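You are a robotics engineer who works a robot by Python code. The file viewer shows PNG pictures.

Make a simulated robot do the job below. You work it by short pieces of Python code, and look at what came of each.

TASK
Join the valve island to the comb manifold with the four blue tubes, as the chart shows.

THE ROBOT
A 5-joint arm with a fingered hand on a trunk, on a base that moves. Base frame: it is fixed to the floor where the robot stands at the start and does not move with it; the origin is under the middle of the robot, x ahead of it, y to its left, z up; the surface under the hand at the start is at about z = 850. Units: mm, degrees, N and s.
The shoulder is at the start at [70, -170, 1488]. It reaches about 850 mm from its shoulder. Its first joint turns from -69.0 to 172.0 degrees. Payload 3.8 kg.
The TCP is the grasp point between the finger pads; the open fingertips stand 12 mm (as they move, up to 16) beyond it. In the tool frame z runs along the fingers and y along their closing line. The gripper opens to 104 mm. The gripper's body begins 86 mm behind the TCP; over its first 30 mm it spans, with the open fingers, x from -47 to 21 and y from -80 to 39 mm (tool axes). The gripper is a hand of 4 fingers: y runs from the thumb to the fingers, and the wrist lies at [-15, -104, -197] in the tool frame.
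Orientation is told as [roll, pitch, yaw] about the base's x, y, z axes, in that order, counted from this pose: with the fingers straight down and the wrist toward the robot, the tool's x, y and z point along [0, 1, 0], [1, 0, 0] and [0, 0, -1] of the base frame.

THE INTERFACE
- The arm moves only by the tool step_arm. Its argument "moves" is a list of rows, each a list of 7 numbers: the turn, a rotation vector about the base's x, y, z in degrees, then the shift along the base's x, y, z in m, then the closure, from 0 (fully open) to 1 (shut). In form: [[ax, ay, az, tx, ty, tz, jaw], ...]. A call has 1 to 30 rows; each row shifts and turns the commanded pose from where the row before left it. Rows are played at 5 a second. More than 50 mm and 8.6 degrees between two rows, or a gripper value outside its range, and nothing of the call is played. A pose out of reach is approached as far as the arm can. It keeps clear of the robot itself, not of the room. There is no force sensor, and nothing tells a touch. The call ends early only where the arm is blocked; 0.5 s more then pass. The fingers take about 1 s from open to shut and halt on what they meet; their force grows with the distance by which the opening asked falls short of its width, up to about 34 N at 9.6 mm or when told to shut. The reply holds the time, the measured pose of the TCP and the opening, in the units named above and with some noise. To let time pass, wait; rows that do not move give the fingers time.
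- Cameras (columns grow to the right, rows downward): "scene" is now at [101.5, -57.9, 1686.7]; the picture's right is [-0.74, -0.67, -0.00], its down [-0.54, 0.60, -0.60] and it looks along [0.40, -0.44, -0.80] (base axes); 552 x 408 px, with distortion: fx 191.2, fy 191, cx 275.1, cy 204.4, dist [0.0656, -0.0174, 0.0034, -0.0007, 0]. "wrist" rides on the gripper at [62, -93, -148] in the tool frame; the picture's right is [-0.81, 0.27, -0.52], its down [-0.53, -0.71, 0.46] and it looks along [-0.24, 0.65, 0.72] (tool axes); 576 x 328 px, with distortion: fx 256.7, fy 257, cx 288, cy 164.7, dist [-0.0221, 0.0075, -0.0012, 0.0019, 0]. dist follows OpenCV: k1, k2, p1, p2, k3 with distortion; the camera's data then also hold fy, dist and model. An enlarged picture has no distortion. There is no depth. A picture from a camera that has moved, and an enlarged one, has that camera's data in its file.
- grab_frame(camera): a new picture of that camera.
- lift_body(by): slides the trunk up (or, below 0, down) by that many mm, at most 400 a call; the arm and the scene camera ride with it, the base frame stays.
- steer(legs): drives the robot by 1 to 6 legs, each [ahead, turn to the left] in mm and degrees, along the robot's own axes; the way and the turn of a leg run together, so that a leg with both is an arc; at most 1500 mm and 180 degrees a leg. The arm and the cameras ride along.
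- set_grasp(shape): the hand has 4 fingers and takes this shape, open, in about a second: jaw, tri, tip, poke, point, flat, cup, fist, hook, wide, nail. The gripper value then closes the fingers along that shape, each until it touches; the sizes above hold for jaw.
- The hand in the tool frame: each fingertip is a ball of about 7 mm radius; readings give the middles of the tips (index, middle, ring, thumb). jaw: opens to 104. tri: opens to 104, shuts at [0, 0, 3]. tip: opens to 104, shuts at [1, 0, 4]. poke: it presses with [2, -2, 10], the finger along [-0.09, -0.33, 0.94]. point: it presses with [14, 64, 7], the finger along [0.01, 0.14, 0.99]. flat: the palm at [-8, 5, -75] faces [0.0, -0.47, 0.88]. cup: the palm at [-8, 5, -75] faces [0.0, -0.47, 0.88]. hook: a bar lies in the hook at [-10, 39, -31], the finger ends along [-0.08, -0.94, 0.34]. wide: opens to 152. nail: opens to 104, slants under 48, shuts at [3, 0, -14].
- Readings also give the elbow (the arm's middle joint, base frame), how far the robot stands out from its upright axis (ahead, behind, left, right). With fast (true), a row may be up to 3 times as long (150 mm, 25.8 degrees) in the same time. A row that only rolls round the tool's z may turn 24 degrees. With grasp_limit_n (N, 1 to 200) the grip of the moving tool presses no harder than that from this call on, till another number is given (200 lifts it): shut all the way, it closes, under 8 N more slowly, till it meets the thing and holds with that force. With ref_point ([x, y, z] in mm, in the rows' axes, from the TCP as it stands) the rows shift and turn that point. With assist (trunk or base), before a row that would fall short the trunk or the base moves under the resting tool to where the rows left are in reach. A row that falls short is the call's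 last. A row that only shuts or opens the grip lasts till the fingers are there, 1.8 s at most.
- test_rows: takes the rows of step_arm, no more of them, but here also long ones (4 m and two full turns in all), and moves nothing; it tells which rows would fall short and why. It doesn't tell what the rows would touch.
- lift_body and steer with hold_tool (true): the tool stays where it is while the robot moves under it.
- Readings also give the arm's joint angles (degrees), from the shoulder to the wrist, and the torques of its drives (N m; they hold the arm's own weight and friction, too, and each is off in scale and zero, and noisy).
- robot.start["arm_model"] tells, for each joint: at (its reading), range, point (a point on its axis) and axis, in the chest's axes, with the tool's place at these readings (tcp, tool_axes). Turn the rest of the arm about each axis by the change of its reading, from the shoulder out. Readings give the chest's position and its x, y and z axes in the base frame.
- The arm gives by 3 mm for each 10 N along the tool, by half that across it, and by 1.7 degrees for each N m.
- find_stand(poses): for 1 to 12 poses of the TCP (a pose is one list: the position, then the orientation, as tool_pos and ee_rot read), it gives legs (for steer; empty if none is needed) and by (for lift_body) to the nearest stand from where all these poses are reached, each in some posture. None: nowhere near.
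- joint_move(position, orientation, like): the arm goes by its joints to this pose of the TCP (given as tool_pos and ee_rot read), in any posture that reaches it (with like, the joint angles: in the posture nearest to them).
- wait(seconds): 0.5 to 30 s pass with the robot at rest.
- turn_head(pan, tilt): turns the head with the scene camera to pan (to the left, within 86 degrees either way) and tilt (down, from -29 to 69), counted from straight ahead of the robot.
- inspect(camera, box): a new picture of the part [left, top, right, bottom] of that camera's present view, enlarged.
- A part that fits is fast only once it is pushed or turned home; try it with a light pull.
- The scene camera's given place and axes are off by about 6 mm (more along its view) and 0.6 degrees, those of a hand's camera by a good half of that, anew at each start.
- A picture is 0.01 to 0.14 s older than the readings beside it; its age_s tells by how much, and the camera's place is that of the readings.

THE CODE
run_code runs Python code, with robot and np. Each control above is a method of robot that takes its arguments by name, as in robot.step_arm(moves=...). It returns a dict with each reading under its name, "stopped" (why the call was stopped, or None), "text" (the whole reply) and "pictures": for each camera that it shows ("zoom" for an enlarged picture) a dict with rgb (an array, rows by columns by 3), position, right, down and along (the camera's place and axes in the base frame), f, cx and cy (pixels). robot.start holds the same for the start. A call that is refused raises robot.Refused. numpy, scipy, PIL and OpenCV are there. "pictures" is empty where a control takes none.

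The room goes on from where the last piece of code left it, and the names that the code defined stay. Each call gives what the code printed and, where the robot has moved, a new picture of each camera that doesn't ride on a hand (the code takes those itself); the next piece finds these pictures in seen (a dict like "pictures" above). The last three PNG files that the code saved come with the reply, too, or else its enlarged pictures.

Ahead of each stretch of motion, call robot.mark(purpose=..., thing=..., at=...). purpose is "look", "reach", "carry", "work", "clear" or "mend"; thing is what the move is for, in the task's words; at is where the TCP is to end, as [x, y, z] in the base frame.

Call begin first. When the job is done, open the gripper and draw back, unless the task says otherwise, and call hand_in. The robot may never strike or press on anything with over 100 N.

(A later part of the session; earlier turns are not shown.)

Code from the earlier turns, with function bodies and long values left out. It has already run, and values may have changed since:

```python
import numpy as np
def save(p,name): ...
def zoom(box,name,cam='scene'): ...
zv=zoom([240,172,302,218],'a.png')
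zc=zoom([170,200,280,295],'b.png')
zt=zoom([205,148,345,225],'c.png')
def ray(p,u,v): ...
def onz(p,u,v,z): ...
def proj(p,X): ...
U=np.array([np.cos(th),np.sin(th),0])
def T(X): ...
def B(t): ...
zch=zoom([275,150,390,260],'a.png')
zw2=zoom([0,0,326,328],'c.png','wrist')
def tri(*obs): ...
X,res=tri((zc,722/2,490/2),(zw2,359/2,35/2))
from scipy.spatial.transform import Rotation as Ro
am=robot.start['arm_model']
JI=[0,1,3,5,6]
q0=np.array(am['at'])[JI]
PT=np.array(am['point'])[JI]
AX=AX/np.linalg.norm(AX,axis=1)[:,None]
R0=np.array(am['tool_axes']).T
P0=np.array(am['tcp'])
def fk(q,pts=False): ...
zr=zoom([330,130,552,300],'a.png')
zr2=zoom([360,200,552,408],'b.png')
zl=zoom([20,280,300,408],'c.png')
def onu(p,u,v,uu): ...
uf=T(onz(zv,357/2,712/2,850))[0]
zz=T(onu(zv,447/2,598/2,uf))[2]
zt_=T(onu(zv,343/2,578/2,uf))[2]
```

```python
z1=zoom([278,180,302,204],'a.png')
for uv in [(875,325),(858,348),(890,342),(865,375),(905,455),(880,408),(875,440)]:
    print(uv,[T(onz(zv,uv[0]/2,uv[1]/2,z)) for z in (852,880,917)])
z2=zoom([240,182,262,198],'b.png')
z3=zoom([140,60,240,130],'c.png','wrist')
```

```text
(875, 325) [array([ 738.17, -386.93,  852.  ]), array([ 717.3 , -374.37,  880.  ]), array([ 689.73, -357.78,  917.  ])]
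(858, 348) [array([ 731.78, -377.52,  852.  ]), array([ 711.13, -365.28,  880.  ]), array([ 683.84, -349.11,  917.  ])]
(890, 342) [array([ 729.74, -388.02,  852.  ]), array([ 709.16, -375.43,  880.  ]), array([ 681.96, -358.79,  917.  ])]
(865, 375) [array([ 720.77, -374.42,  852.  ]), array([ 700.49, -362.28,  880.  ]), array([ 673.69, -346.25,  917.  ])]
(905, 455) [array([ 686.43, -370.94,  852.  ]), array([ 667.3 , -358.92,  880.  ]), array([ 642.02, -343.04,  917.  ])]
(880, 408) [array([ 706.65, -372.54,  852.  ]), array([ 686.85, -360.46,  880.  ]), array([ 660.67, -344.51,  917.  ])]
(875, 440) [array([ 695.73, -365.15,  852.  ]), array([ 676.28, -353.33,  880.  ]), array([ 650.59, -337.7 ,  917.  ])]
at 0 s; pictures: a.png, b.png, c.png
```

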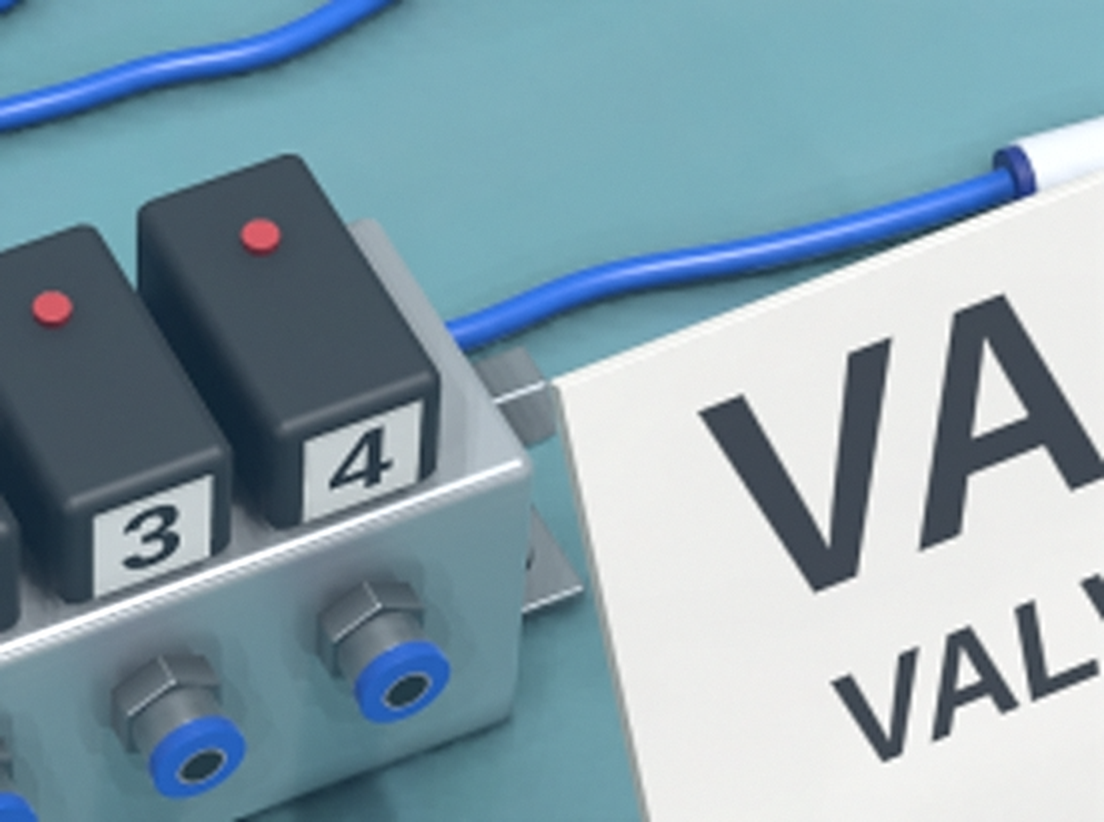

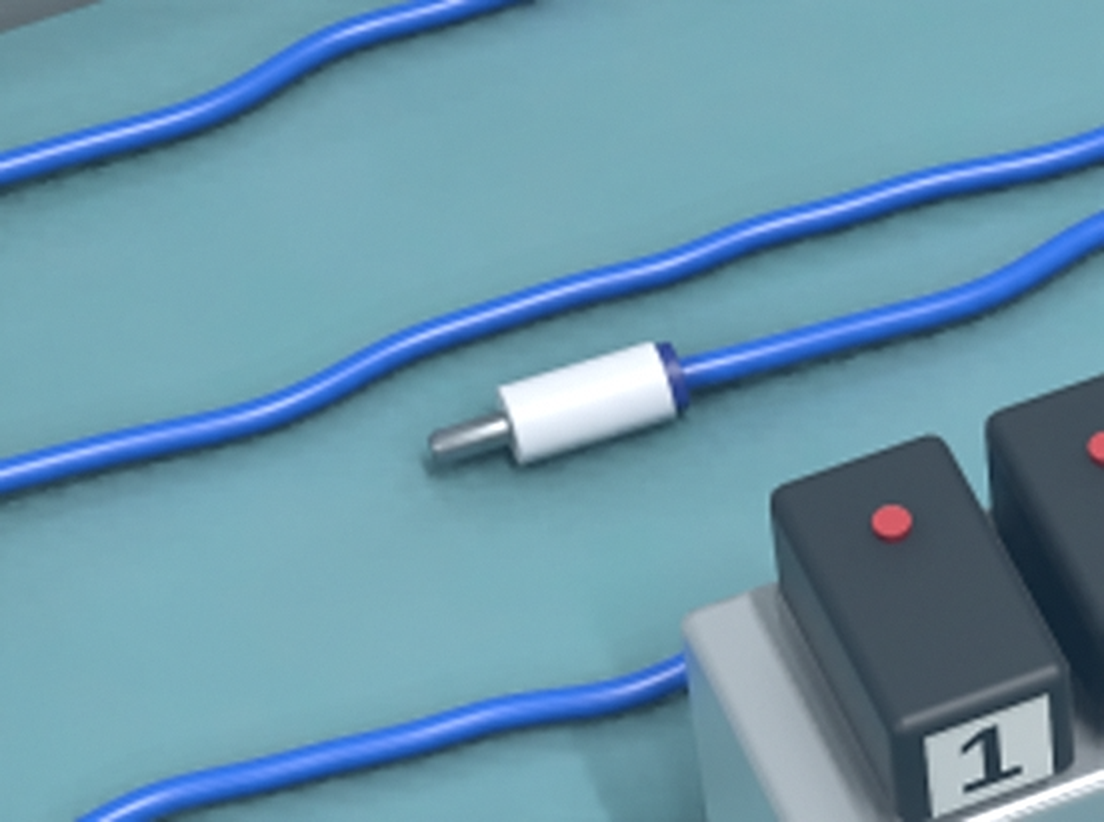

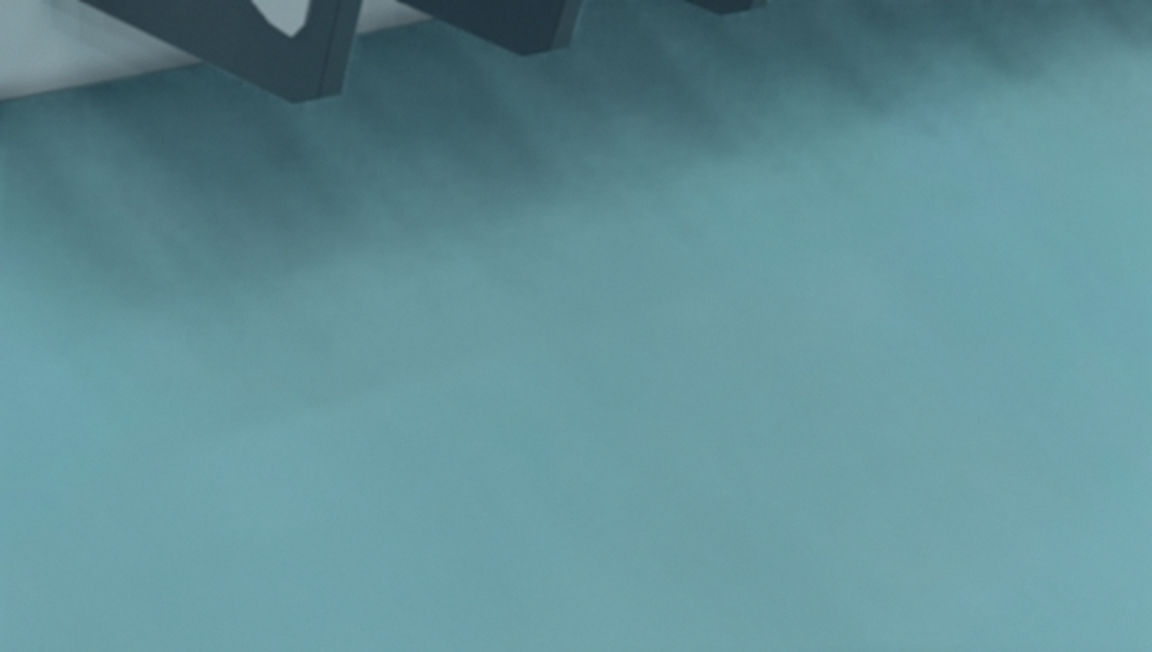

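```python
src=r'''
import numpy as np
from scipy.spatial.transform import Rotation as Ro
S0=np.array([70.,-169.3,0.]); 
E0=np.array([29.6,-339.5]); F0=np.array([-29.7,-283.4])
WT=np.array([-14.9,-104.1,-197.5]); DT=np.array([0,0.6,0.8])
LU=np.hypot(*E0); LF=np.hypot(*F0)
def rz(a):
    a=np.radians(a); c,s=np.cos(a),np.sin(a); return np.array([[c,-s,0],[s,c,0],[0,0,1.]])
def rv(ax,a): return Ro.from_rotvec(np.multiply.outer(np.radians(a),np.asarray(ax,float))).as_matrix()
def ikc(P,R,br=0):
    """P (...,3), R (...,3,3) in chest frame. returns q(...,5), residual (deg out of plane), elbow, wrist"""
    W=P+R@WT; d=R@DT; w=W-S0; L=np.linalg.norm(w,axis=-1)
    c=(L**2-LU**2-LF**2)/(2*LU*LF)
    with np.errstate(invalid='ignore'):
        g=np.arccos(c)
        q4=g+np.arctan2(E0[0],-E0[1])+np.arctan2(-F0[0],-F0[1])
        a=E0[0]+F0[0]*np.cos(q4)-F0[1]*np.sin(q4); b=-(E0[1]+F0[0]*np.sin(q4)+F0[1]*np.cos(q4))
        q2=np.arcsin(-w[...,1]/b)
    if br: q2=np.pi-q2
    q1=np.arctan2(w[...,2],w[...,0])-np.arctan2(-b*np.cos(q2),a); q1=(q1+np.pi*0.7)%(2*np.pi)-np.pi*0.7
    s1,c1,s2,c2=np.sin(q1),np.cos(q1),np.sin(q2),np.cos(q2)
    n=np.stack([-s2*s1,-c2,s2*c1],-1); ex=np.stack([c1,0*c1,s1],-1); dn=np.stack([c2*s1,-s2,-c2*c1],-1)
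    res=np.degrees(np.arcsin(np.clip((n*d).sum(-1),-1,1)))
    ang=np.arctan2((d*ex).sum(-1),(d*dn).sum(-1)); q6=(ang-q4+np.pi)%(2*np.pi)-np.pi
    x=R[...,:,0]; m=-n; q7=np.arctan2((np.cross(m,x)*d).sum(-1),(m*x).sum(-1))
    E=S0+ex*E0[0]-dn*E0[1]
    return np.degrees(np.stack([q1,q2,q4,q6,q7],-1)),res,E,W
QLO=np.array([-66,-23,2,-115,-172.]); QHI=np.array([170,147,144,115,172.])
def qmargin(q): return np.minimum(q-QLO,QHI-q).min(-1)
'''
open('kin.py','w').write(src); exec(src)
for q in [q0,np.array([20,30,60,-40,10.]),np.array([60,100,50,30,-100.])]:
    P,R=fk(q); print(q,ikc(P,R,int(q[1]>90))[:2])
# how does the controller treat poses off the 5-joint family?
for rows in ([[0,0,0,0.05,0,0,0]],[[0,0,0,0,0,0.1,0]],[[0,0,20,0,0,0,0]],[[0,0,0,0.2,0.2,0.1,0]]):
    print(rows, robot.test_rows(moves=rows)['text'])
```

```text
[-53.06  57.74 117.98 -27.96  57.74] (array([-53.03,  57.81, 118.05, -28.13,  57.79]), np.float64(-0.1304621004654292))
[ 20.  30.  60. -40.  10.] (array([ 20.08,  29.99,  59.99, -40.19,   9.94]), np.float64(-0.010627293011685458))
[  60.  100.   50.   30. -100.] (array([ 59.58, 100.15,  49.91,  30.06, -99.79]), np.float64(0.5080881374908731))
[[0, 0, 0, 0.05, 0, 0, 0]] would fall short: row 1 (row 1: the arm can't take that pose from this posture; short by 48.0 mm and 0.0 degrees; no clear posture reaches the last pose from here; it does with the tool turned by [-15.0, 0.0, 0.0] degrees about the base axes; with assist the robot looks for a place from which the rows are in reach)
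fingertips at the last pose, as now bent (base frame): [[360.0, -345.0, 978.0], [361.0, -362.0, 977.0], [361.0, -379.0, 981.0], [243.0, -351.0, 979.0]]
[[0, 0, 0, 0, 0, 0.1, 0]] would fall short: row 1 (row 1: the arm can't take that pose from this posture; short by 98.0 mm and 0.0 degrees; no clear posture reaches the last pose from here; with assist the robot looks for a place from which the rows are in reach)
fingertips at the last pose, as now bent (base frame): [[310.0, -345.0, 1078.0], [311.0, -362.0, 1077.0], [311.0, -379.0, 1081.0], [193.0, -351.0, 1079.0]]
[[0, 0, 20, 0, 0, 0, 0]] would fall short: row 1 (row 1: the arm can't take that pose from this posture; short by 1.0 mm and 16.0 degrees; no clear posture reaches the last pose from here; with assist the robot looks for a place from which the rows are in reach)
fingertips at the last pose, as now bent (base frame): [[304.0, -326.0, 978.0], [311.0, -341.0, 977.0], [317.0, -357.0, 981.0], [196.0, -371.0, 979.0]]
[[0, 0, 0, 0.2, 0.2, 0.1, 0]] would fall short: row 1 (row 1: the arm can't take that pose from this posture; short by 296.0 mm and 0.0 degrees; another posture of the arm reaches the last pose; with assist the robot looks for a place from which the rows are in reach)
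fingertips at the last pose, as now bent (base frame): [[510.0, -145.0, 1078.0], [511.0, -162.0, 1077.0], [511.0, -179.0, 1081.0], [393.0, -151.0, 1079.0]]
at 0 s; pictures: scene
```

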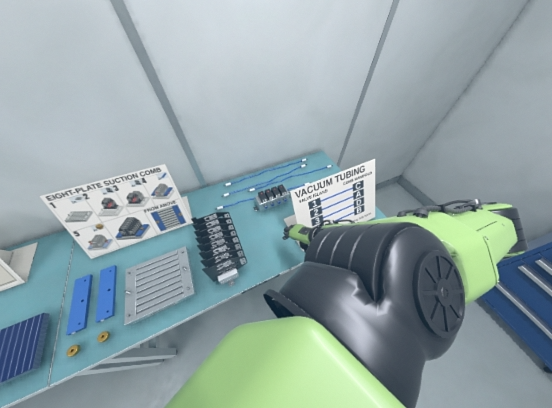

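```python
# plate rack and other chart
print('rack top', [T(onz(zc,u/2,v/2,z)) for (u,v,z) in [(580,106,970),(722,490,970),(256,162,1000),(355,598,1000),(470,106,1000)]])
X,res=tri((zc,580/2,106/2),(zw2,612/2,10/2)); print(T(X),res)
za=robot.inspect(camera='scene',box=[0,150,200,300])['pictures']['zoom']
print('chart2',T(onz(za,500/2,588/2,850)),T(onz(za,1022/2,405/2,850)),T(onz(za,878/2,79/2,1116)),T(onz(za,236/2,253/2,1116)))
src2=r'''
def Rbase(sig,s):
    x=sig*np.array(s,float); x/=np.linalg.norm(x); z=np.array([0,0,-1.]); z=z-x*(z@x); z/=np.linalg.norm(z); return np.stack([x,np.cross(z,x),z],1)
def dbox(X,lo,hi):
    return np.linalg.norm(np.maximum(np.maximum(np.array(lo)-X,X-np.array(hi)),0),axis=-1)
def dchart(X,a,b,v0,v1):
    a=np.array(a,float);b=np.array(b,float); p=X[...,[0,2]]; t=np.clip(((p-a)@(b-a))/((b-a)@(b-a)),0,1)
    d=np.linalg.norm(p-a-t[...,None]*(b-a),axis=-1); dv=np.maximum(np.maximum(v0-X[...,1],X[...,1]-v1),0); return np.hypot(d,dv)
def dobs(X):
    return np.stack([dchart(X,(385,850),(544,1118),-705,-268), dchart(X,(690,850),(850,1118),150,585), dbox(X,(395,-30,850),(700,135,1005)),
        965-X[...,0], dbox(X,(337,-758,810),(965,2000,850)), dbox(X,(669,-350,850),(727,-179,942))],-1)
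HP=np.array([[-12,-55,-125],[-12,-20,-85],[-12,10,-60],[62,-93,-148],[-15,-71,-153]],float); HR=np.array([42,42,36,35,42.])
def clearance(P,R,E,W,S,det=False):
    pts=[];rad=[]
    for t in (0,.25,.5,.75,1): pts.append(S+(E-S)*t); rad.append(65)
    for t in (.2,.4,.6,.8,1): pts.append(E+(W-E)*t); rad.append(55 if t<0.7 else 48)
    for h,r in zip(HP,HR): pts.append(P+R@h); rad.append(r)
    pts=np.stack(np.broadcast_arrays(*pts),-2); d=dobs(pts)-np.array(rad)[:,None]
    d[...,10:,4]+=30
    if det: return d
    return d.min((-1,-2))
def evalpose(P,R,st,hz,br=0):
    """P,R in table frame; st=(u,v,psi); hz chest height (broadcast)"""
    Rb=rz(st[2]); o=np.stack(np.broadcast_arrays(st[0],st[1],hz),-1).astype(float)
    q,res,E,W=ikc((P-o)@Rb,Rb.T@R,br)
    return q,res,E@Rb.T+o,W@Rb.T+o,S0@Rb.T+o
'''
open('kin2.py','w').write(src2); exec(src2)
HZ=np.arange(1080,1488,8.)
def feas(C,s,sig,st,tilts,phis=(0,),minc=5):
    Rs=np.array([Rbase(sig,s)@rv([1,0,0],t)@rv([0,1,0],p) for t in tilts for p in phis])[:,None]
    par=np.array([(t,p) for t in tilts for p in phis])
    P=np.array(C,float)-Rs@np.array([-2.5,0,4.])
    out=[]
    for br in (0,1):
        q,res,E,W,S=evalpose(P,Rs,st,HZ[None,:],br)
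        with np.errstate(invalid='ignore'):
            ok=(np.abs(res)<1.5)&(qmargin(q)>4)&(q[...,2]>20)
        if not ok.any(): continue
        i,j=np.nonzero(ok)
        c=clearance(P[i,0],Rs[i,0],E[i,j],W[i,j],np.broadcast_to(S,E.shape)[i,j])
        k=c>minc
        out+= [np.column_stack([HZ[j[k]],par[i[k]],c[k],q[i[k],j[k]]])]
    return np.vstack(out) if out else np.zeros((0,9))
LE=[(922,-80),(852,-48),(825,-194),(778,7)]; RE=[(927,-591),(880,-557),(807,-702),(735,-500)]
VP=[-209.5,-246.2,-282.8,-319.5]
import time; t0=time.time()
for name,targets,s,tl in [('Lpick',LE,(0,1,0),np.arange(-12,13,4)),('Rpick',RE,(0,-1,0),np.arange(-12,13,4)),('Vins',[(625,v) for v in VP],(1,0,0),np.arange(-30,31,4)),('Mins',[(600,v) for v in (-440,-480,-520,-560)],(1,0,0),np.arange(-30,31,4))]:
  for sig in (1,-1):
    good=[]
    stands=[(u,v,p) for u in (50,120,190) for v in range(-1000,401,100) for p in range(-90,121,15)]+[(u,v,p) for u in (250,350,450,550) for v in (-1000,-1080) for p in range(0,181,15)]
    for st in stands:
        n=0
        for t in targets:
            f=feas((t[0],t[1],857 if 'pick' in name else 890),s,sig,st,tl)
            if len(f)==0: break
            n+=1
        if n==4: good.append(st)
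    print(name,sig,len(good),good[:150]); 
print(time.time()-t0)
```

```text
rack top [array([647.58, -27.2 , 970.  ]), array([421.83, -25.33, 970.  ]), array([ 658.95,  125.11, 1000.  ]), array([ 428.17,  126.72, 1000.  ]), array([ 648.05,   22.88, 1000.  ])]
[637.61 -24.06 979.13] [3.89 3.89]
chart2 [749.48 573.48 850.  ] [747.95 155.98 850.  ] [ 896.49  150.18 1116.  ] [ 895.91  571.18 1116.  ]
Lpick 1 0 []
Lpick -1 0 []
Rpick 1 0 []
Rpick -1 33 [(120, -1000, 90), (120, -900, 75), (120, -600, 90), (120, -500, 75), (120, -400, 60), (120, -300, 60), (190, -1000, 90), (190, -900, 75), (190, -900, 90), (190, -800, 75), (190, -800, 90), (190, -700, 75), (190, -700, 90), (190, -700, 105), (190, -700, 120), (190, -600, 75), (190, -500, 60), (190, -400, 60), (190, -300, 15), (190, -300, 45), (190, -300, 60), (190, -200, 45), (250, -1000, 90), (250, -1000, 105), (250, -1080, 105), (350, -1000, 105), (350, -1080, 105), (450, -1000, 105), (450, -1000, 120), (450, -1080, 105), (450, -1080, 120), (550, -1000, 120), (550, -1080, 120)]
Vins 1 25 [(50, 0, 45), (50, 100, 30), (50, 100, 45), (50, 200, 15), (50, 200, 30), (50, 300, 15), (50, 300, 30), (120, 0, 45), (120, 100, 30), (120, 200, 0), (120, 200, 15), (120, 200, 30), (120, 300, 0), (120, 300, 15), (120, 300, 30), (120, 400, 15), (190, 100, 30), (190, 200, 0), (190, 200, 15), (190, 200, 30), (190, 300, -15), (190, 300, 0), (190, 300, 15), (190, 400, 0), (190, 400, 15)]
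Vins -1 0 []
Mins 1 0 []
Mins -1 34 [(50, -1000, 90), (50, -800, 75), (120, -1000, 90), (120, -900, 75), (120, -900, 90), (120, -800, 75), (120, -800, 90), (120, -700, 60), (120, -700, 75), (190, -1000, 90), (190, -1000, 105), (190, -900, 90), (190, -800, 75), (190, -800, 90), (190, -700, 60), (190, -700, 75), (190, -600, 45), (190, -600, 60), (190, -600, 75), (190, -500, 60), (250, -1000, 90), (250, -1000, 105), (250, -1080, 105), (350, -1000, 105), (350, -1080, 105), (450, -1000, 75), (450, -1000, 90), (450, -1000, 105), (450, -1080, 75), (450, -1080, 90), (450, -1080, 105), (450, -1080, 120), (550, -1080, 120), (550, -1080, 135)]
20.880666971206665
at 0 s; pictures: 025_zoom.png
```

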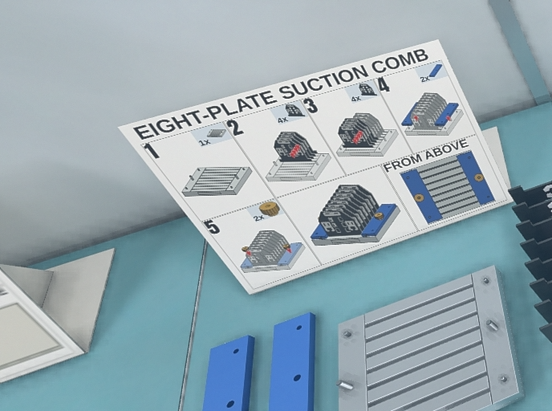

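```python
src3=r'''
def fkc(q):
    q=np.asarray(q,float)
    R1=rv([0,-1,0],q[0])@rv([-1,0,0],q[1]); E=S0+R1@np.array([E0[0],0,E0[1]])
    R2=R1@rv([0,-1,0],q[2]); W=E+R2@np.array([F0[0],0,F0[1]])
    R3=R2@rv([0,-1,0],q[3])@rv([0,0,-1],q[4]); R=R3@np.array([[0,.8,-.6],[1,0,0],[0,-.6,-.8]])
    return W-R@WT,R,E,W
RH=np.array([[0,1,0],[1,0,0],[0,0,-1.]])
def eul2R(e): return Ro.from_euler('xyz',e,degrees=True).as_matrix()@RH
def R2eul(R): return Ro.from_matrix(R@RH.T).as_euler('xyz',degrees=True)
def mkrows(P,R,poses,jaws):
    rows=[]
    for (p,r),j in zip(poses,np.broadcast_to(jaws,len(poses))):
        rows.append([*map(float,np.degrees(Ro.from_matrix(r@R.T).as_rotvec())),*map(float,(p-P)/1000),float(j)]); P,R=p,r
    return rows
'''
open('kin3.py','w').write(src3); exec(src3)
print(fkc(q0)[:2],fk(q0))
Pc=np.array(robot.start['tool_pos']); Rc=eul2R(robot.start['ee_rot']); CH=np.array([0,0,1487.2])
from scipy.optimize import least_squares
def ikpos(p,q6,q7,qi):
    s=least_squares(lambda x: fkc([*x,q6,q7])[0]-p,qi,bounds=(QLO[:3],QHI[:3])); return np.array([*s.x,q6,q7]),np.linalg.norm(s.fun)
for z in (850,1000,1150):
  for x in (200,160,120,90,60):
    qt,e=ikpos(np.array([x,-30,z])-CH,-60,0,[0,0,60])
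    qs=[q0+(qt-q0)*t for t in np.linspace(0,1,21)[1:]]
    rows=mkrows(Pc,Rc,[(fkc(q)[0]+CH,fkc(q)[1]) for q in qs],1)
    print(z,x,qt.round(0),round(e,1),robot.test_rows(moves=rows)['text'][:330].replace('\n',' | '))
```

```text
(array([ 251.65, -351.17, -506.85]), array([[-0.,  1.,  0.],
       [ 1.,  0.,  0.],
       [ 0.,  0., -1.]])) (array([ 251.6, -351.1, -506.7]), array([[-0.,  1., -0.],
       [ 1.,  0., -0.],
       [-0., -0., -1.]]))
850 200 [-30. -14. 101. -60.   0.] 0.0 would fall short: row 17, 18, 19, 20 (row 17: the arm would meet the robot's body; short by 26.0 mm and 2.0 degrees; no clear posture reaches the last pose from here; with assist the robot looks for a place from which the rows are in reach) | fingertips at the last pose, as now bent (base frame): [[252.0, -24.0, 823.0], [250.0, -4
850 160 [-35. -15. 103. -60.   0.] 0.0 would fall short: row 17, 18, 19, 20 (row 17: the arm would meet the robot's body; short by 28.0 mm and 2.0 degrees; no clear posture reaches the last pose from here; with assist the robot looks for a place from which the rows are in reach) | fingertips at the last pose, as now bent (base frame): [[211.0, -25.0, 821.0], [209.0, -4
850 120 [-39. -15. 104. -60.   0.] 0.0 would fall short: row 17, 18, 19, 20 (row 17: the arm would meet the robot's body; short by 29.0 mm and 3.0 degrees; no clear posture reaches the last pose from here; with assist the robot looks for a place from which the rows are in reach) | fingertips at the last pose, as now bent (base frame): [[169.0, -25.0, 818.0], [166.0, -4
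850 90 [-42. -15. 104. -60.   0.] 0.0 would fall short: row 17, 18, 19, 20 (row 17: the arm would meet the robot's body; short by 29.0 mm and 3.0 degrees; no clear posture reaches the last pose from here; with assist the robot looks for a place from which the rows are in reach) | fingertips at the last pose, as now bent (base frame): [[138.0, -25.0, 816.0], [135.0, -4
850 60 [-45. -15. 104. -60.   0.] 0.0 would fall short: row 17, 18, 19, 20 (row 17: the arm would meet the robot's body; short by 29.0 mm and 3.0 degrees; no clear posture reaches the last pose from here; with assist the robot looks for a place from which the rows are in reach) | fingertips at the last pose, as now bent (base frame): [[106.0, -25.0, 814.0], [103.0, -4
1000 200 [-47. -23. 133. -60.   0.] 24.7 would fall short: row 15, 16, 17, 18, 19, 20 (row 15: the arm would meet the robot's body; short by 11.0 mm and 1.0 degrees; no clear posture reaches the last pose from here; with assist the robot looks for a place from which the rows are in reach) | fingertips at the last pose, as now bent (base frame): [[260.0, -57.0, 972.0], [2
1000 160 [-53. -23. 134. -60.   0.] 29.6 would fall short: row 15, 16, 17, 18, 19, 20 (row 15: the arm would meet the robot's body; short by 11.0 mm and 1.0 degrees; no clear posture reaches the last pose from here; with assist the robot looks for a place from which the rows are in reach) | fingertips at the last pose, as now bent (base frame): [[218.0, -62.0, 966.0], [2
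1000 120 [-58. -23. 135. -60.   0.] 32.7 would fall short: row 15, 16, 17, 18, 19, 20 (row 15: the arm would meet the robot's body; short by 10.0 mm and 1.0 degrees; no clear posture reaches the last pose from here; with assist the robot looks for a place from which the rows are in reach) | fingertips at the last pose, as now bent (base frame): [[176.0, -65.0, 960.0], [1
1000 90 [-61. -23. 135. -60.   0.] 33.9 would fall short: row 15, 16, 17, 18, 19, 20 (row 15: the arm would meet the robot's body; short by 10.0 mm and 1.0 degrees; no clear posture reaches the last pose from here; with assist the robot looks for a place from which the rows are in reach) | fingertips at the last pose, as now bent (base frame): [[143.0, -66.0, 956.0], [1
1000 60 [-65. -23. 135. -60.   0.] 34.1 would fall short: row 15, 16, 17, 18, 19, 20 (row 15: the arm would meet the robot's body; short by 10.0 mm and 1.0 degrees; no clear posture reaches the last pose from here; with assist the robot looks for a place from which the rows are in reach) | fingertips at the last pose, as now bent (base frame): [[110.0, -66.0, 953.0], [1
1150 200 [-48. -23. 144. -60.   0.] 117.3 would fall short: row 15, 16, 17, 18, 19, 20 (row 15: the arm would meet the robot's body; short by 9.0 mm and 1.0 degrees; no clear posture reaches the last pose from here; with assist the robot looks for a place from which the rows are in reach) | fingertips at the last pose, as now bent (base frame): [[295.0, -93.0, 1048.0], [2
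1150 160 [-54. -23. 144. -60.   0.] 128.5 would fall short: row 15, 16, 17, 18, 19, 20 (row 15: the arm would meet the robot's body; short by 8.0 mm and 1.0 degrees; no clear posture reaches the last pose from here; with assist the robot looks for a place from which the rows are in reach) | fingertips at the last pose, as now bent (base frame): [[247.0, -94.0, 1027.0], [2
1150 120 [-61. -23. 144. -60.   0.] 135.9 would fall short: row 15, 16, 17, 18, 19, 20 (row 15: the arm would meet the robot's body; short by 8.0 mm and 1.0 degrees; no clear posture reaches the last pose from here; with assist the robot looks for a place from which the rows are in reach) | fingertips at the last pose, as now bent (base frame): [[194.0, -93.0, 1010.0], [1
1150 90 [-66. -23. 144. -60.   0.] 138.8 would fall short: row 15, 16, 17, 18, 19, 20 (row 15: the arm would meet the robot's body; short by 8.0 mm and 1.0 degrees; no clear posture reaches the last pose from here; with assist the robot looks for a place from which the rows are in reach) | fingertips at the last pose, as now bent (base frame): [[151.0, -93.0, 1001.0], [1
1150 60 [-66. -23. 144. -60.   0.] 143.3 would fall short: row 15, 16, 17, 18, 19, 20 (row 15: the arm would meet the robot's body; short by 8.0 mm and 1.0 degrees; no clear posture reaches the last pose from here; with assist the robot looks for a place from which the rows are in reach) | fingertips at the last pose, as now bent (base frame): [[150.0, -93.0, 1001.0], [1
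at 0 s; pictures: scene
```

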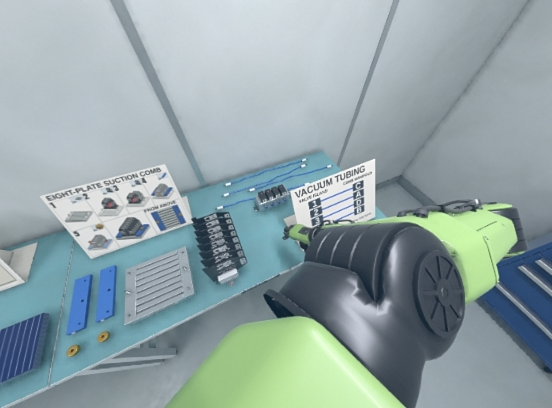

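```python
import re
def ikp(p,qi):
    def f(q):
        P,R,E,W=fkc(q); return np.r_[P-p,0.05*(q-qi)]
    lo=QLO.copy(); lo[1]=15
    s=least_squares(f,qi,bounds=(lo,QHI)); return s.x,np.linalg.norm(s.fun[:3])
for z in (1400,1300,1200,1100,1000,900):
    qi=np.array([-30,60,100,70,0.]); qs=[]; ps=[]
    for x in np.linspace(300,20,15):
        qt,e=ikp(np.array([x,-10,z])-CH,qi); qi=qt; qs.append(qt); ps.append((x,round(e)))
    qa=[q0+(qs[0]-q0)*t for t in np.linspace(0,1,16)[1:]]+qs
    rows=mkrows(Pc,Rc,[(fkc(q)[0]+CH,fkc(q)[1]) for q in qa],1)
    tx=robot.test_rows(moves=rows)['text']
    m=re.search(r'row (\d+):',tx)
    if m:
        k=int(m.group(1))-1; P,R,E,W=fkc(qa[k]); print(z,k,qa[k].round(0),P+CH,'W',W+CH,'z',R[:,2],tx[tx.find('('):][:90])
    else: print(z,tx[:100],ps[-1],qs[-1])
```

```text
1400 14 [-21.  67. 144.  31.  66.] [ 295.13  -69.84 1401.84] W [ 258.48 -287.16 1363.18] z [ 0.22  0.93 -0.31] (row 15: joint 3 at its end (1 is at the shoulder); short by 5.0 mm and 1.0 degrees; no cl
1300 16 [-42.  66. 144.  23.  67.] [ 270.25  -73.83 1308.69] W [ 200.35 -286.29 1302.5 ] z [ 0.16  0.89 -0.43] (row 17: joint 3 at its end (1 is at the shoulder); short by 18.0 mm and 4.0 degrees; no c
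1200 16 [-54.  61. 144.   9.  67.] [ 258.9   -90.52 1228.86] W [ 149.94 -280.93 1272.86] z [ 0.18  0.8  -0.57] (row 17: joint 3 at its end (1 is at the shoulder); short by 18.0 mm and 3.0 degrees; anot
1100 every row is in reach
fingertips at the last pose, as now bent (base frame): [[131.0, -58.0, 1213.0] (np.float64(20.0), 174) [-66.   117.09 144.    18.64  67.07]
1000 every row is in reach
fingertips at the last pose, as now bent (base frame): [[99.0, -218.0, 983.0], (np.float64(20.0), 179) [-66.    15.   144.   -72.04  67.07]
900 every row is in reach
fingertips at the last pose, as now bent (base frame): [[111.0, -224.0, 900.0] (np.float64(20.0), 189) [-66.    15.   116.9  -25.81  67.06]
at 0 s; pictures: scene
```

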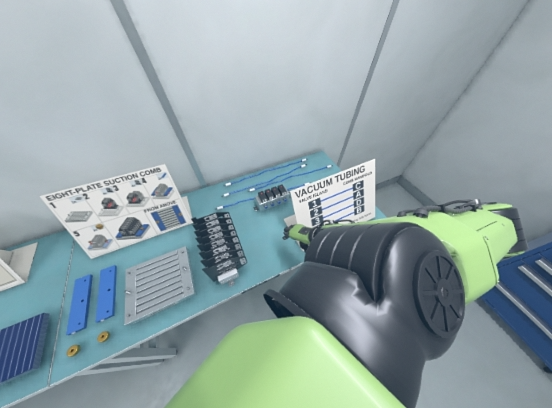

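```python
za2=zoom([130,60,250,215],'a.png')
zw3=zoom([270,0,420,100],'b.png','wrist')
for z in (1530,1560,1590): print(z,[onz(zl,u/2,v/2,z).round(0) for u,v in [(525,820),(815,495),(860,467),(1100,437)]])
```

```text
1530 [array([ 132.,    6., 1530.]), array([ 131.,  -45., 1530.]), array([ 129.,  -53., 1530.]), array([ 101.,  -83., 1530.])]
1560 [array([ 126.,   -6., 1560.]), array([ 126.,  -47., 1560.]), array([ 123.,  -54., 1560.]), array([ 101.,  -78., 1560.])]
1590 [array([ 120.,  -18., 1590.]), array([ 120.,  -50., 1590.]), array([ 118.,  -55., 1590.]), array([ 101.,  -73., 1590.])]
at 0 s; pictures: a.png, b.png
```

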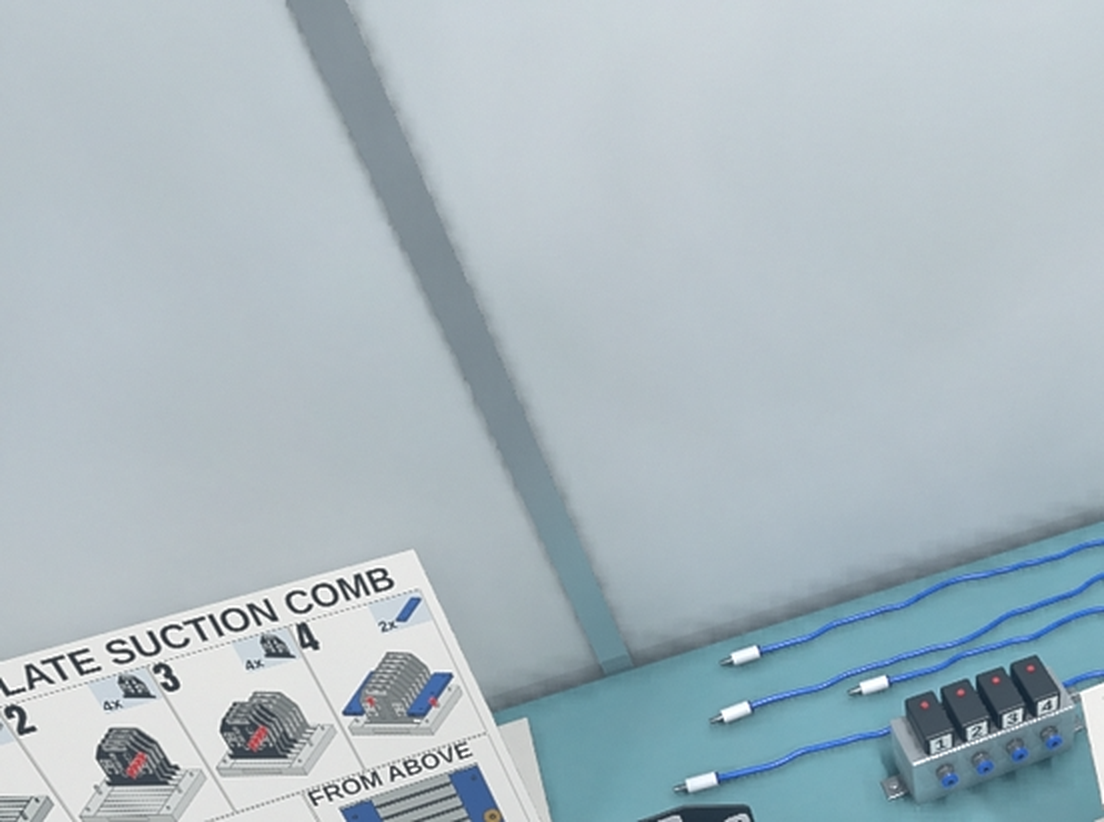

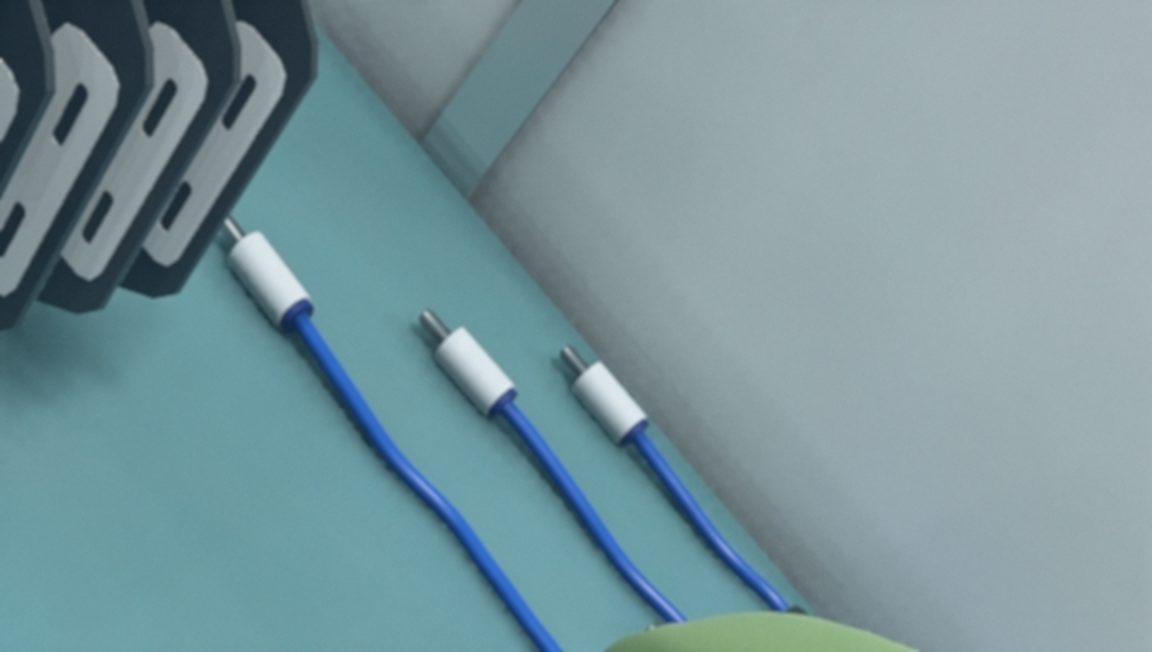

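```python
def dobs(X):
    return np.stack([dchart(X,(385,850),(544,1118),-705,-268), dchart(X,(748,850),(898,1118),148,575), dbox(X,(400,-30,850),(665,130,1005)),
        973-X[...,0], dbox(X,(337,-758,810),(965,2000,850)), dbox(X,(669,-350,850),(727,-179,942))],-1)
QLO=np.array([-66,3,2,-115,-172.])
HZ=np.arange(1200,1488,10.)
def table(C,s,sig,st,tilts,phis=(0,),minc=5,w=1.5):
    f=feas(C,s,sig,st,tilts,phis,minc)
    cost=np.full(len(HZ),99.); arg=np.zeros((len(HZ),9))
    for r in f:
        j=int(round((r[0]-HZ[0])/10)); c=np.hypot(r[1],w*r[2])
        if c<cost[j]: cost[j]=c; arg[j]=r
    return cost,arg
t0=time.time(); out=[]
for u in (110,150):
  for v in range(-100,301,50):
    for p in range(10,66,5):
        st=(u,v,p)
        ci=[table((625,vv,890),(1,0,0),1,st,np.arange(-30,31,2),minc=12)[0] for vv in VP]
        if max(c.min() for c in ci)>90: continue
        cp=[table((t[0],t[1],857),(0,1,0),1,st,np.arange(-14,15,2),np.arange(-12,13,3),minc=3)[0] for t in LE]
        print(st,'pick',[(int(c.min()),int(HZ[c.argmin()])) for c in cp],'ins',[(int(c.min()),int(HZ[c.argmin()])) for c in ci])
print(time.time()-t0)
```

```text
(110, -50, 50) pick [(10, 1410), (4, 1480), (6, 1300), (12, 1470)] ins [(10, 1480), (14, 1470), (16, 1480), (20, 1480)]
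(110, 0, 45) pick [(13, 1400), (6, 1480), (9, 1290), (15, 1450)] ins [(10, 1460), (12, 1480), (16, 1470), (18, 1470)]
(110, 0, 50) pick [(14, 1400), (7, 1460), (10, 1320), (19, 1460)] ins [(14, 1480), (18, 1470), (20, 1480), (22, 1480)]
(110, 50, 35) pick [(15, 1380), (7, 1450), (4, 1250), (12, 1460)] ins [(2, 1480), (6, 1470), (8, 1480), (10, 1480)]
(110, 50, 40) pick [(16, 1380), (9, 1450), (6, 1270), (15, 1470)] ins [(8, 1470), (10, 1480), (14, 1470), (16, 1470)]
(110, 50, 45) pick [(14, 1200), (9, 1470), (10, 1300), (19, 1470)] ins [(14, 1470), (16, 1480), (18, 1480), (20, 1480)]
(110, 100, 20) pick [(13, 1260), (9, 1390), (99, 1200), (9, 1420)] ins [(0, 1350), (0, 1390), (0, 1440), (2, 1450)]
(110, 100, 25) pick [(15, 1340), (9, 1430), (4, 1210), (12, 1420)] ins [(0, 1430), (0, 1470), (2, 1480), (4, 1480)]
(110, 100, 30) pick [(18, 1360), (10, 1440), (4, 1230), (15, 1430)] ins [(2, 1470), (4, 1480), (8, 1460), (10, 1470)]
(110, 100, 35) pick [(19, 1370), (12, 1210), (4, 1250), (19, 1440)] ins [(6, 1480), (10, 1470), (12, 1470), (14, 1470)]
(110, 100, 40) pick [(19, 1390), (9, 1240), (9, 1270), (99, 1200)] ins [(12, 1470), (14, 1480), (16, 1480), (18, 1480)]
(110, 150, 10) pick [(13, 1200), (9, 1360), (99, 1200), (9, 1360)] ins [(6, 1310), (2, 1290), (0, 1320), (0, 1380)]
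(110, 150, 15) pick [(18, 1210), (12, 1400), (99, 1200), (12, 1360)] ins [(0, 1320), (0, 1370), (0, 1410), (0, 1440)]
(110, 150, 20) pick [(18, 1290), (13, 1430), (99, 1200), (12, 1470)] ins [(0, 1410), (0, 1450), (0, 1480), (2, 1480)]
(110, 150, 25) pick [(21, 1340), (14, 1430), (2, 1200), (15, 1460)] ins [(0, 1480), (4, 1460), (6, 1460), (6, 1480)]
(110, 150, 30) pick [(22, 1360), (9, 1200), (4, 1230), (19, 1460)] ins [(6, 1470), (8, 1470), (10, 1470), (12, 1470)]
(110, 150, 35) pick [(99, 1200), (9, 1220), (2, 1250), (99, 1200)] ins [(10, 1480), (12, 1480), (14, 1480), (16, 1470)]
(110, 200, 10) pick [(18, 1200), (15, 1380), (99, 1200), (12, 1440)] ins [(0, 1290), (0, 1340), (0, 1380), (0, 1400)]
(110, 200, 15) pick [(99, 1200), (18, 1380), (99, 1200), (15, 1430)] ins [(0, 1390), (0, 1430), (0, 1450), (0, 1460)]
(110, 200, 20) pick [(99, 1200), (18, 1410), (99, 1200), (14, 1200)] ins [(0, 1460), (2, 1460), (2, 1480), (4, 1470)]
(110, 200, 25) pick [(99, 1200), (19, 1430), (6, 1200), (18, 1210)] ins [(4, 1470), (6, 1470), (8, 1470), (8, 1480)]
(110, 200, 30) pick [(99, 1200), (7, 1200), (4, 1200), (18, 1240)] ins [(8, 1480), (10, 1480), (12, 1470), (12, 1480)]
(110, 200, 35) pick [(99, 1200), (6, 1230), (4, 1240), (99, 1200)] ins [(14, 1470), (14, 1480), (16, 1480), (16, 1480)]
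(110, 250, 10) pick [(99, 1200), (99, 1200), (99, 1200), (19, 1370)] ins [(0, 1350), (0, 1390), (0, 1410), (0, 1420)]
(110, 250, 15) pick [(99, 1200), (99, 1200), (99, 1200), (19, 1460)] ins [(0, 1440), (0, 1460), (0, 1460), (2, 1450)]
(110, 250, 20) pick [(99, 1200), (99, 1200), (99, 1200), (14, 1200)] ins [(2, 1470), (2, 1480), (4, 1470), (4, 1460)]
(110, 250, 25) pick [(99, 1200), (99, 1200), (99, 1200), (14, 1230)] ins [(6, 1480), (8, 1470), (8, 1480), (10, 1460)]
(110, 250, 30) pick [(99, 1200), (4, 1200), (6, 1200), (18, 1250)] ins [(10, 1480), (12, 1480), (12, 1480), (14, 1460)]
(110, 300, 10) pick [(99, 1200), (99, 1200), (99, 1200), (99, 1200)] ins [(0, 1400), (0, 1410), (0, 1410), (0, 1400)]
(110, 300, 15) pick [(99, 1200), (99, 1200), (99, 1200), (99, 1200)] ins [(0, 1460), (0, 1460), (2, 1440), (4, 1410)]
(110, 300, 20) pick [(99, 1200), (99, 1200), (99, 1200), (10, 1210)] ins [(4, 1470), (2, 1480), (6, 1450), (8, 1420)]
(110, 300, 25) pick [(99, 1200), (99, 1200), (99, 1200), (14, 1230)] ins [(8, 1470), (8, 1470), (10, 1450), (14, 1420)]
(110, 300, 30) pick [(99, 1200), (4, 1200), (99, 1200), (18, 1250)] ins [(12, 1480), (12, 1480), (16, 1450), (18, 1420)]
(150, 0, 45) pick [(10, 1440), (4, 1480), (4, 1310), (12, 1480)] ins [(10, 1460), (12, 1480), (16, 1470), (20, 1470)]
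(150, 0, 50) pick [(10, 1450), (6, 1460), (4, 1340), (15, 1480)] ins [(14, 1480), (18, 1470), (20, 1480), (24, 1470)]
(150, 50, 35) pick [(12, 1420), (6, 1460), (6, 1270), (12, 1450)] ins [(4, 1460), (6, 1480), (10, 1470), (14, 1470)]
(150, 50, 40) pick [(13, 1210), (7, 1450), (2, 1300), (15, 1450)] ins [(8, 1480), (12, 1470), (14, 1480), (16, 1480)]
(150, 50, 45) pick [(12, 1230), (7, 1470), (6, 1330), (19, 1460)] ins [(14, 1470), (16, 1480), (20, 1470), (22, 1470)]
(150, 100, 25) pick [(14, 1390), (7, 1470), (4, 1230), (12, 1420)] ins [(0, 1450), (2, 1460), (4, 1470), (6, 1480)]
(150, 100, 30) pick [(15, 1410), (9, 1460), (2, 1260), (15, 1420)] ins [(2, 1480), (6, 1470), (8, 1480), (10, 1480)]
(150, 100, 35) pick [(10, 1200), (9, 1480), (4, 1280), (15, 1480)] ins [(8, 1470), (10, 1480), (14, 1470), (16, 1470)]
(150, 100, 40) pick [(9, 1220), (7, 1260), (6, 1310), (19, 1480)] ins [(12, 1480), (16, 1470), (18, 1470), (20, 1470)]
(150, 150, 10) pick [(13, 1280), (9, 1400), (99, 1200), (9, 1370)] ins [(4, 1330), (0, 1320), (0, 1380), (0, 1440)]
(150, 150, 15) pick [(16, 1360), (9, 1450), (99, 1200), (12, 1380)] ins [(0, 1360), (0, 1410), (0, 1450), (0, 1480)]
(150, 150, 20) pick [(18, 1390), (10, 1470), (0, 1210), (12, 1480)] ins [(0, 1440), (0, 1480), (2, 1480), (4, 1480)]
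(150, 150, 25) pick [(19, 1400), (7, 1200), (2, 1240), (15, 1470)] ins [(2, 1480), (4, 1480), (8, 1470), (10, 1470)]
(150, 150, 30) pick [(20, 1410), (6, 1230), (0, 1260), (18, 1250)] ins [(6, 1480), (10, 1470), (12, 1470), (14, 1470)]
(150, 150, 35) pick [(9, 1200), (6, 1250), (4, 1280), (99, 1200)] ins [(12, 1470), (14, 1470), (16, 1480), (18, 1470)]
(150, 200, 10) pick [(19, 1330), (14, 1430), (99, 1200), (12, 1470)] ins [(0, 1340), (0, 1390), (0, 1430), (0, 1450)]
(150, 200, 15) pick [(22, 1360), (15, 1450), (99, 1200), (15, 1450)] ins [(0, 1430), (0, 1460), (2, 1460), (2, 1480)]
(150, 200, 20) pick [(99, 1200), (16, 1450), (0, 1200), (14, 1220)] ins [(2, 1460), (4, 1470), (6, 1470), (6, 1480)]
(150, 200, 25) pick [(99, 1200), (4, 1210), (0, 1230), (18, 1240)] ins [(6, 1470), (8, 1470), (10, 1470), (10, 1480)]
(150, 200, 30) pick [(99, 1200), (6, 1230), (4, 1250), (99, 1200)] ins [(10, 1480), (12, 1480), (14, 1480), (16, 1470)]
(150, 200, 35) pick [(6, 1200), (4, 1260), (4, 1280), (18, 1290)] ins [(14, 1480), (16, 1480), (18, 1480), (20, 1470)]
(150, 250, 10) pick [(99, 1200), (20, 1430), (99, 1200), (19, 1410)] ins [(0, 1410), (0, 1440), (0, 1460), (0, 1470)]
(150, 250, 15) pick [(99, 1200), (99, 1200), (99, 1200), (10, 1210)] ins [(0, 1470), (2, 1470), (2, 1480), (4, 1470)]
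(150, 250, 20) pick [(99, 1200), (99, 1200), (4, 1200), (14, 1230)] ins [(4, 1480), (6, 1470), (8, 1470), (8, 1470)]
(150, 250, 25) pick [(99, 1200), (4, 1220), (0, 1210), (18, 1250)] ins [(8, 1480), (10, 1480), (12, 1470), (12, 1470)]
(150, 250, 30) pick [(99, 1200), (4, 1240), (4, 1240), (14, 1280)] ins [(12, 1480), (14, 1480), (16, 1470), (16, 1470)]
(150, 300, 10) pick [(99, 1200), (99, 1200), (99, 1200), (7, 1200)] ins [(0, 1450), (0, 1460), (0, 1460), (2, 1440)]
(150, 300, 15) pick [(99, 1200), (99, 1200), (99, 1200), (10, 1210)] ins [(2, 1480), (4, 1470), (2, 1480), (6, 1450)]
(150, 300, 20) pick [(99, 1200), (99, 1200), (99, 1200), (10, 1240)] ins [(6, 1480), (8, 1470), (8, 1470), (8, 1460)]
(150, 300, 25) pick [(99, 1200), (2, 1210), (9, 1200), (14, 1260)] ins [(10, 1480), (12, 1470), (12, 1470), (12, 1460)]
(150, 300, 30) pick [(99, 1200), (2, 1240), (4, 1210), (18, 1280)] ins [(14, 1480), (16, 1470), (14, 1480), (16, 1460)]
9.61500358581543
at 0 s; pictures: none, as the robot has not moved
```

```python
for uv in [(580,106),(470,106),(256,162),(293,149)]: print(T(onu(zc,uv[0]/2,uv[1]/2,645)))
HP=np.array([[-12,-55,-125],[-12,-20,-85],[-12,10,-60],[64,-99,-155],[-15,-71,-153]],float); HR=np.array([42,42,36,35,42.])
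def dobs(X):
    return np.stack([dchart(X,(385,850),(544,1118),-705,-268), dchart(X,(748,850),(898,1118),148,575), dbox(X,(400,-30,850),(652,130,1012)),
        973-X[...,0], dbox(X,(337,-758,810),(965,2000,850)), dbox(X,(669,-350,850),(727,-179,942))],-1)
for st in [(150,50,35),(150,20,40),(150,-20,45),(150,-60,50),(170,0,42),(170,-50,45),(170,-50,55)]:
    print(st)
    for h in (1480,1440,1400,1350,1300):
        j=int((h-HZ[0])/10); s=''
        for t in LE:
            c,a=table((t[0],t[1],857),(0,1,0),1,st,np.arange(-14,15,1),np.arange(-20,21,1),minc=5,w=1)
            s+=' | t%3d p%3d c%3d q4 %3d'%(a[j,1],a[j,2],a[j,3],a[j,6]) if c[j]<90 else ' |         --         '
        for vv in (VP[0],VP[3]):
            c,a=table((625,vv,890),(1,0,0),1,st,np.arange(-35,36,1),minc=5)
            s+=' || r%3d c%3d'%(a[j,1],a[j,3]) if c[j]<90 else ' ||    --    '
        print(h,s)
```

```text
[645.   -27.13 973.48]
[ 645.     22.68 1003.93]
[ 645.    121.57 1017.65]
[ 645.    104.31 1017.76]
(150, 50, 35)
1480  |         --          | t -3 p -3 c 37 q4  38 | t -6 p-11 c  5 q4  43 | t  5 p -2 c  7 q4  60 || r -3 c 18 || r-12 c 10
1440  |         --          | t -3 p -5 c 27 q4  54 | t -6 p-14 c  5 q4  59 | t  5 p -4 c  6 q4  71 || r -6 c 18 || r-16 c  8
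1400  | t -5 p -9 c 10 q4  38 | t -6 p -5 c 15 q4  67 | t -6 p-17 c  5 q4  70 | t  5 p -6 c  5 q4  80 ||    --     || r-20 c  8
1350  | t -5 p-12 c 10 q4  54 | t -6 p -8 c  5 q4  78 |         --          |         --          ||    --     ||    --    
1300  | t-10 p-12 c 14 q4  68 |         --          |         --          |         --          ||    --     ||    --    
(150, 20, 40)
1480  |         --          | t -3 p -2 c 39 q4  42 | t -6 p -9 c  5 q4  48 | t  5 p -2 c  7 q4  62 || r -5 c 18 || r-14 c  5
1440  | t -7 p -5 c 12 q4  21 | t -4 p -4 c 28 q4  58 | t -6 p-12 c  5 q4  62 | t  5 p -4 c  6 q4  73 || r -8 c 19 || r-19 c  7
1400  | t -5 p -9 c 10 q4  42 | t -5 p -5 c 21 q4  69 |         --          | t  5 p -7 c  5 q4  81 ||    --     ||    --    
1350  | t -7 p-11 c 12 q4  59 | t -7 p -7 c  9 q4  80 |         --          |         --          ||    --     ||    --    
1300  | t -9 p-13 c 15 q4  70 |         --          |         --          |         --          ||    --     ||    --    
(150, -20, 45)
1480  |         --          | t -2 p -1 c 45 q4  44 | t -6 p -6 c  6 q4  52 | t  4 p  1 c  5 q4  63 || r -7 c 18 ||    --    
1440  | t -5 p -5 c 10 q4  25 | t -3 p -3 c 36 q4  59 | t -2 p-17 c  5 q4  64 | t  5 p -3 c  6 q4  73 ||    --     ||    --    
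1400  | t -7 p -7 c 12 q4  47 | t -5 p -4 c 27 q4  70 |         --          | t  5 p -6 c  5 q4  81 ||    --     ||    --    
1350  | t -9 p -9 c 15 q4  62 | t -6 p -8 c  6 q4  81 |         --          |         --          ||    --     ||    --    
1300  | t-11 p-11 c 10 q4  73 | t -5 p-13 c  5 q4  88 | t -6 p  0 c  5 q4  93 |         --          ||    --     ||    --    
(150, -60, 50)
1480  |         --          | t -1 p -1 c 50 q4  44 | t -4 p -7 c  6 q4  55 | t  4 p  1 c  5 q4  63 || r -8 c 19 ||    --    
1440  | t -5 p -4 c 10 q4  30 | t -3 p -2 c 35 q4  60 |         --          | t  5 p -2 c  7 q4  73 ||    --     ||    --    
1400  | t -7 p -6 c 12 q4  49 | t -4 p -4 c  7 q4  71 |         --          | t  5 p -6 c  5 q4  81 ||    --     ||    --    
1350  | t -9 p -9 c  7 q4  64 | t -1 p-13 c  9 q4  77 | t -3 p 19 c  6 q4  78 |         --          ||    --     ||    --    
1300  | t -9 p-13 c  5 q4  73 | t -2 p-16 c  8 q4  85 |         --          |         --          ||    --     ||    --    
(170, 0, 42)
1480  |         --          | t -2 p -1 c 44 q4  51 | t -6 p -5 c  5 q4  56 | t  4 p  1 c  5 q4  68 || r -5 c 18 ||    --    
1440  | t -6 p -5 c 11 q4  39 | t -3 p -3 c 35 q4  64 | t  0 p-18 c  5 q4  67 | t  5 p -2 c  7 q4  78 || r -8 c 19 ||    --    
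1400  | t -7 p -7 c 12 q4  54 | t -5 p -3 c 24 q4  75 |         --          | t  5 p -5 c  6 q4  86 ||    --     ||    --    
1350  | t -9 p -9 c 15 q4  68 | t -5 p -8 c  6 q4  85 |         --          |         --          ||    --     ||    --    
1300  | t-11 p-11 c  9 q4  78 | t -4 p-13 c  7 q4  92 | t -5 p -2 c  8 q4  96 |         --          ||    --     ||    --    
(170, -50, 45)
1480  |         --          | t  0 p  0 c 53 q4  49 | t -2 p -9 c  6 q4  59 | t  4 p  3 c  5 q4  67 || r -3 c 18 ||    --    
1440  | t -2 p -5 c  7 q4  36 | t -2 p  0 c 27 q4  64 |         --          | t  4 p  1 c  5 q4  77 ||    --     ||    --    
1400  | t -6 p -5 c 11 q4  55 | t -3 p -3 c  5 q4  74 |         --          | t  5 p -1 c  7 q4  85 ||    --     ||    --    
1350  | t -7 p -8 c  6 q4  67 | t  0 p-10 c  5 q4  81 |         --          | t  7 p -6 c  5 q4  92 ||    --     ||    --    
1300  | t -6 p-12 c 11 q4  75 | t -1 p-12 c  5 q4  89 | t -5 p  1 c  8 q4  98 |         --          ||    --     ||    --    
(170, -50, 55)
1480  | t -6 p -2 c 11 q4  20 | t -2 p -1 c 51 q4  55 | t -4 p  0 c 10 q4  59 | t  5 p -2 c  7 q4  70 ||    --     ||    --    
1440  | t -8 p -3 c 14 q4  47 | t -4 p -2 c 20 q4  68 | t -5 p  0 c  8 q4  71 | t  5 p -7 c  5 q4  79 ||    --     ||    --    
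1400  | t-10 p -4 c 10 q4  61 | t -2 p-12 c  7 q4  75 | t -5 p  0 c  8 q4  81 | t  6 p-12 c  7 q4  86 ||    --     ||    --    
1350  | t -8 p-15 c  6 q4  70 | t -1 p-19 c  7 q4  83 | t -1 p  0 c 17 q4  89 |         --          ||    --     ||    --    
1300  | t-10 p-19 c  6 q4  79 | t-12 p 13 c  6 q4  98 |         --          |         --          ||    --     ||    --
at 0 s; pictures: none, as the robot has not moved
```

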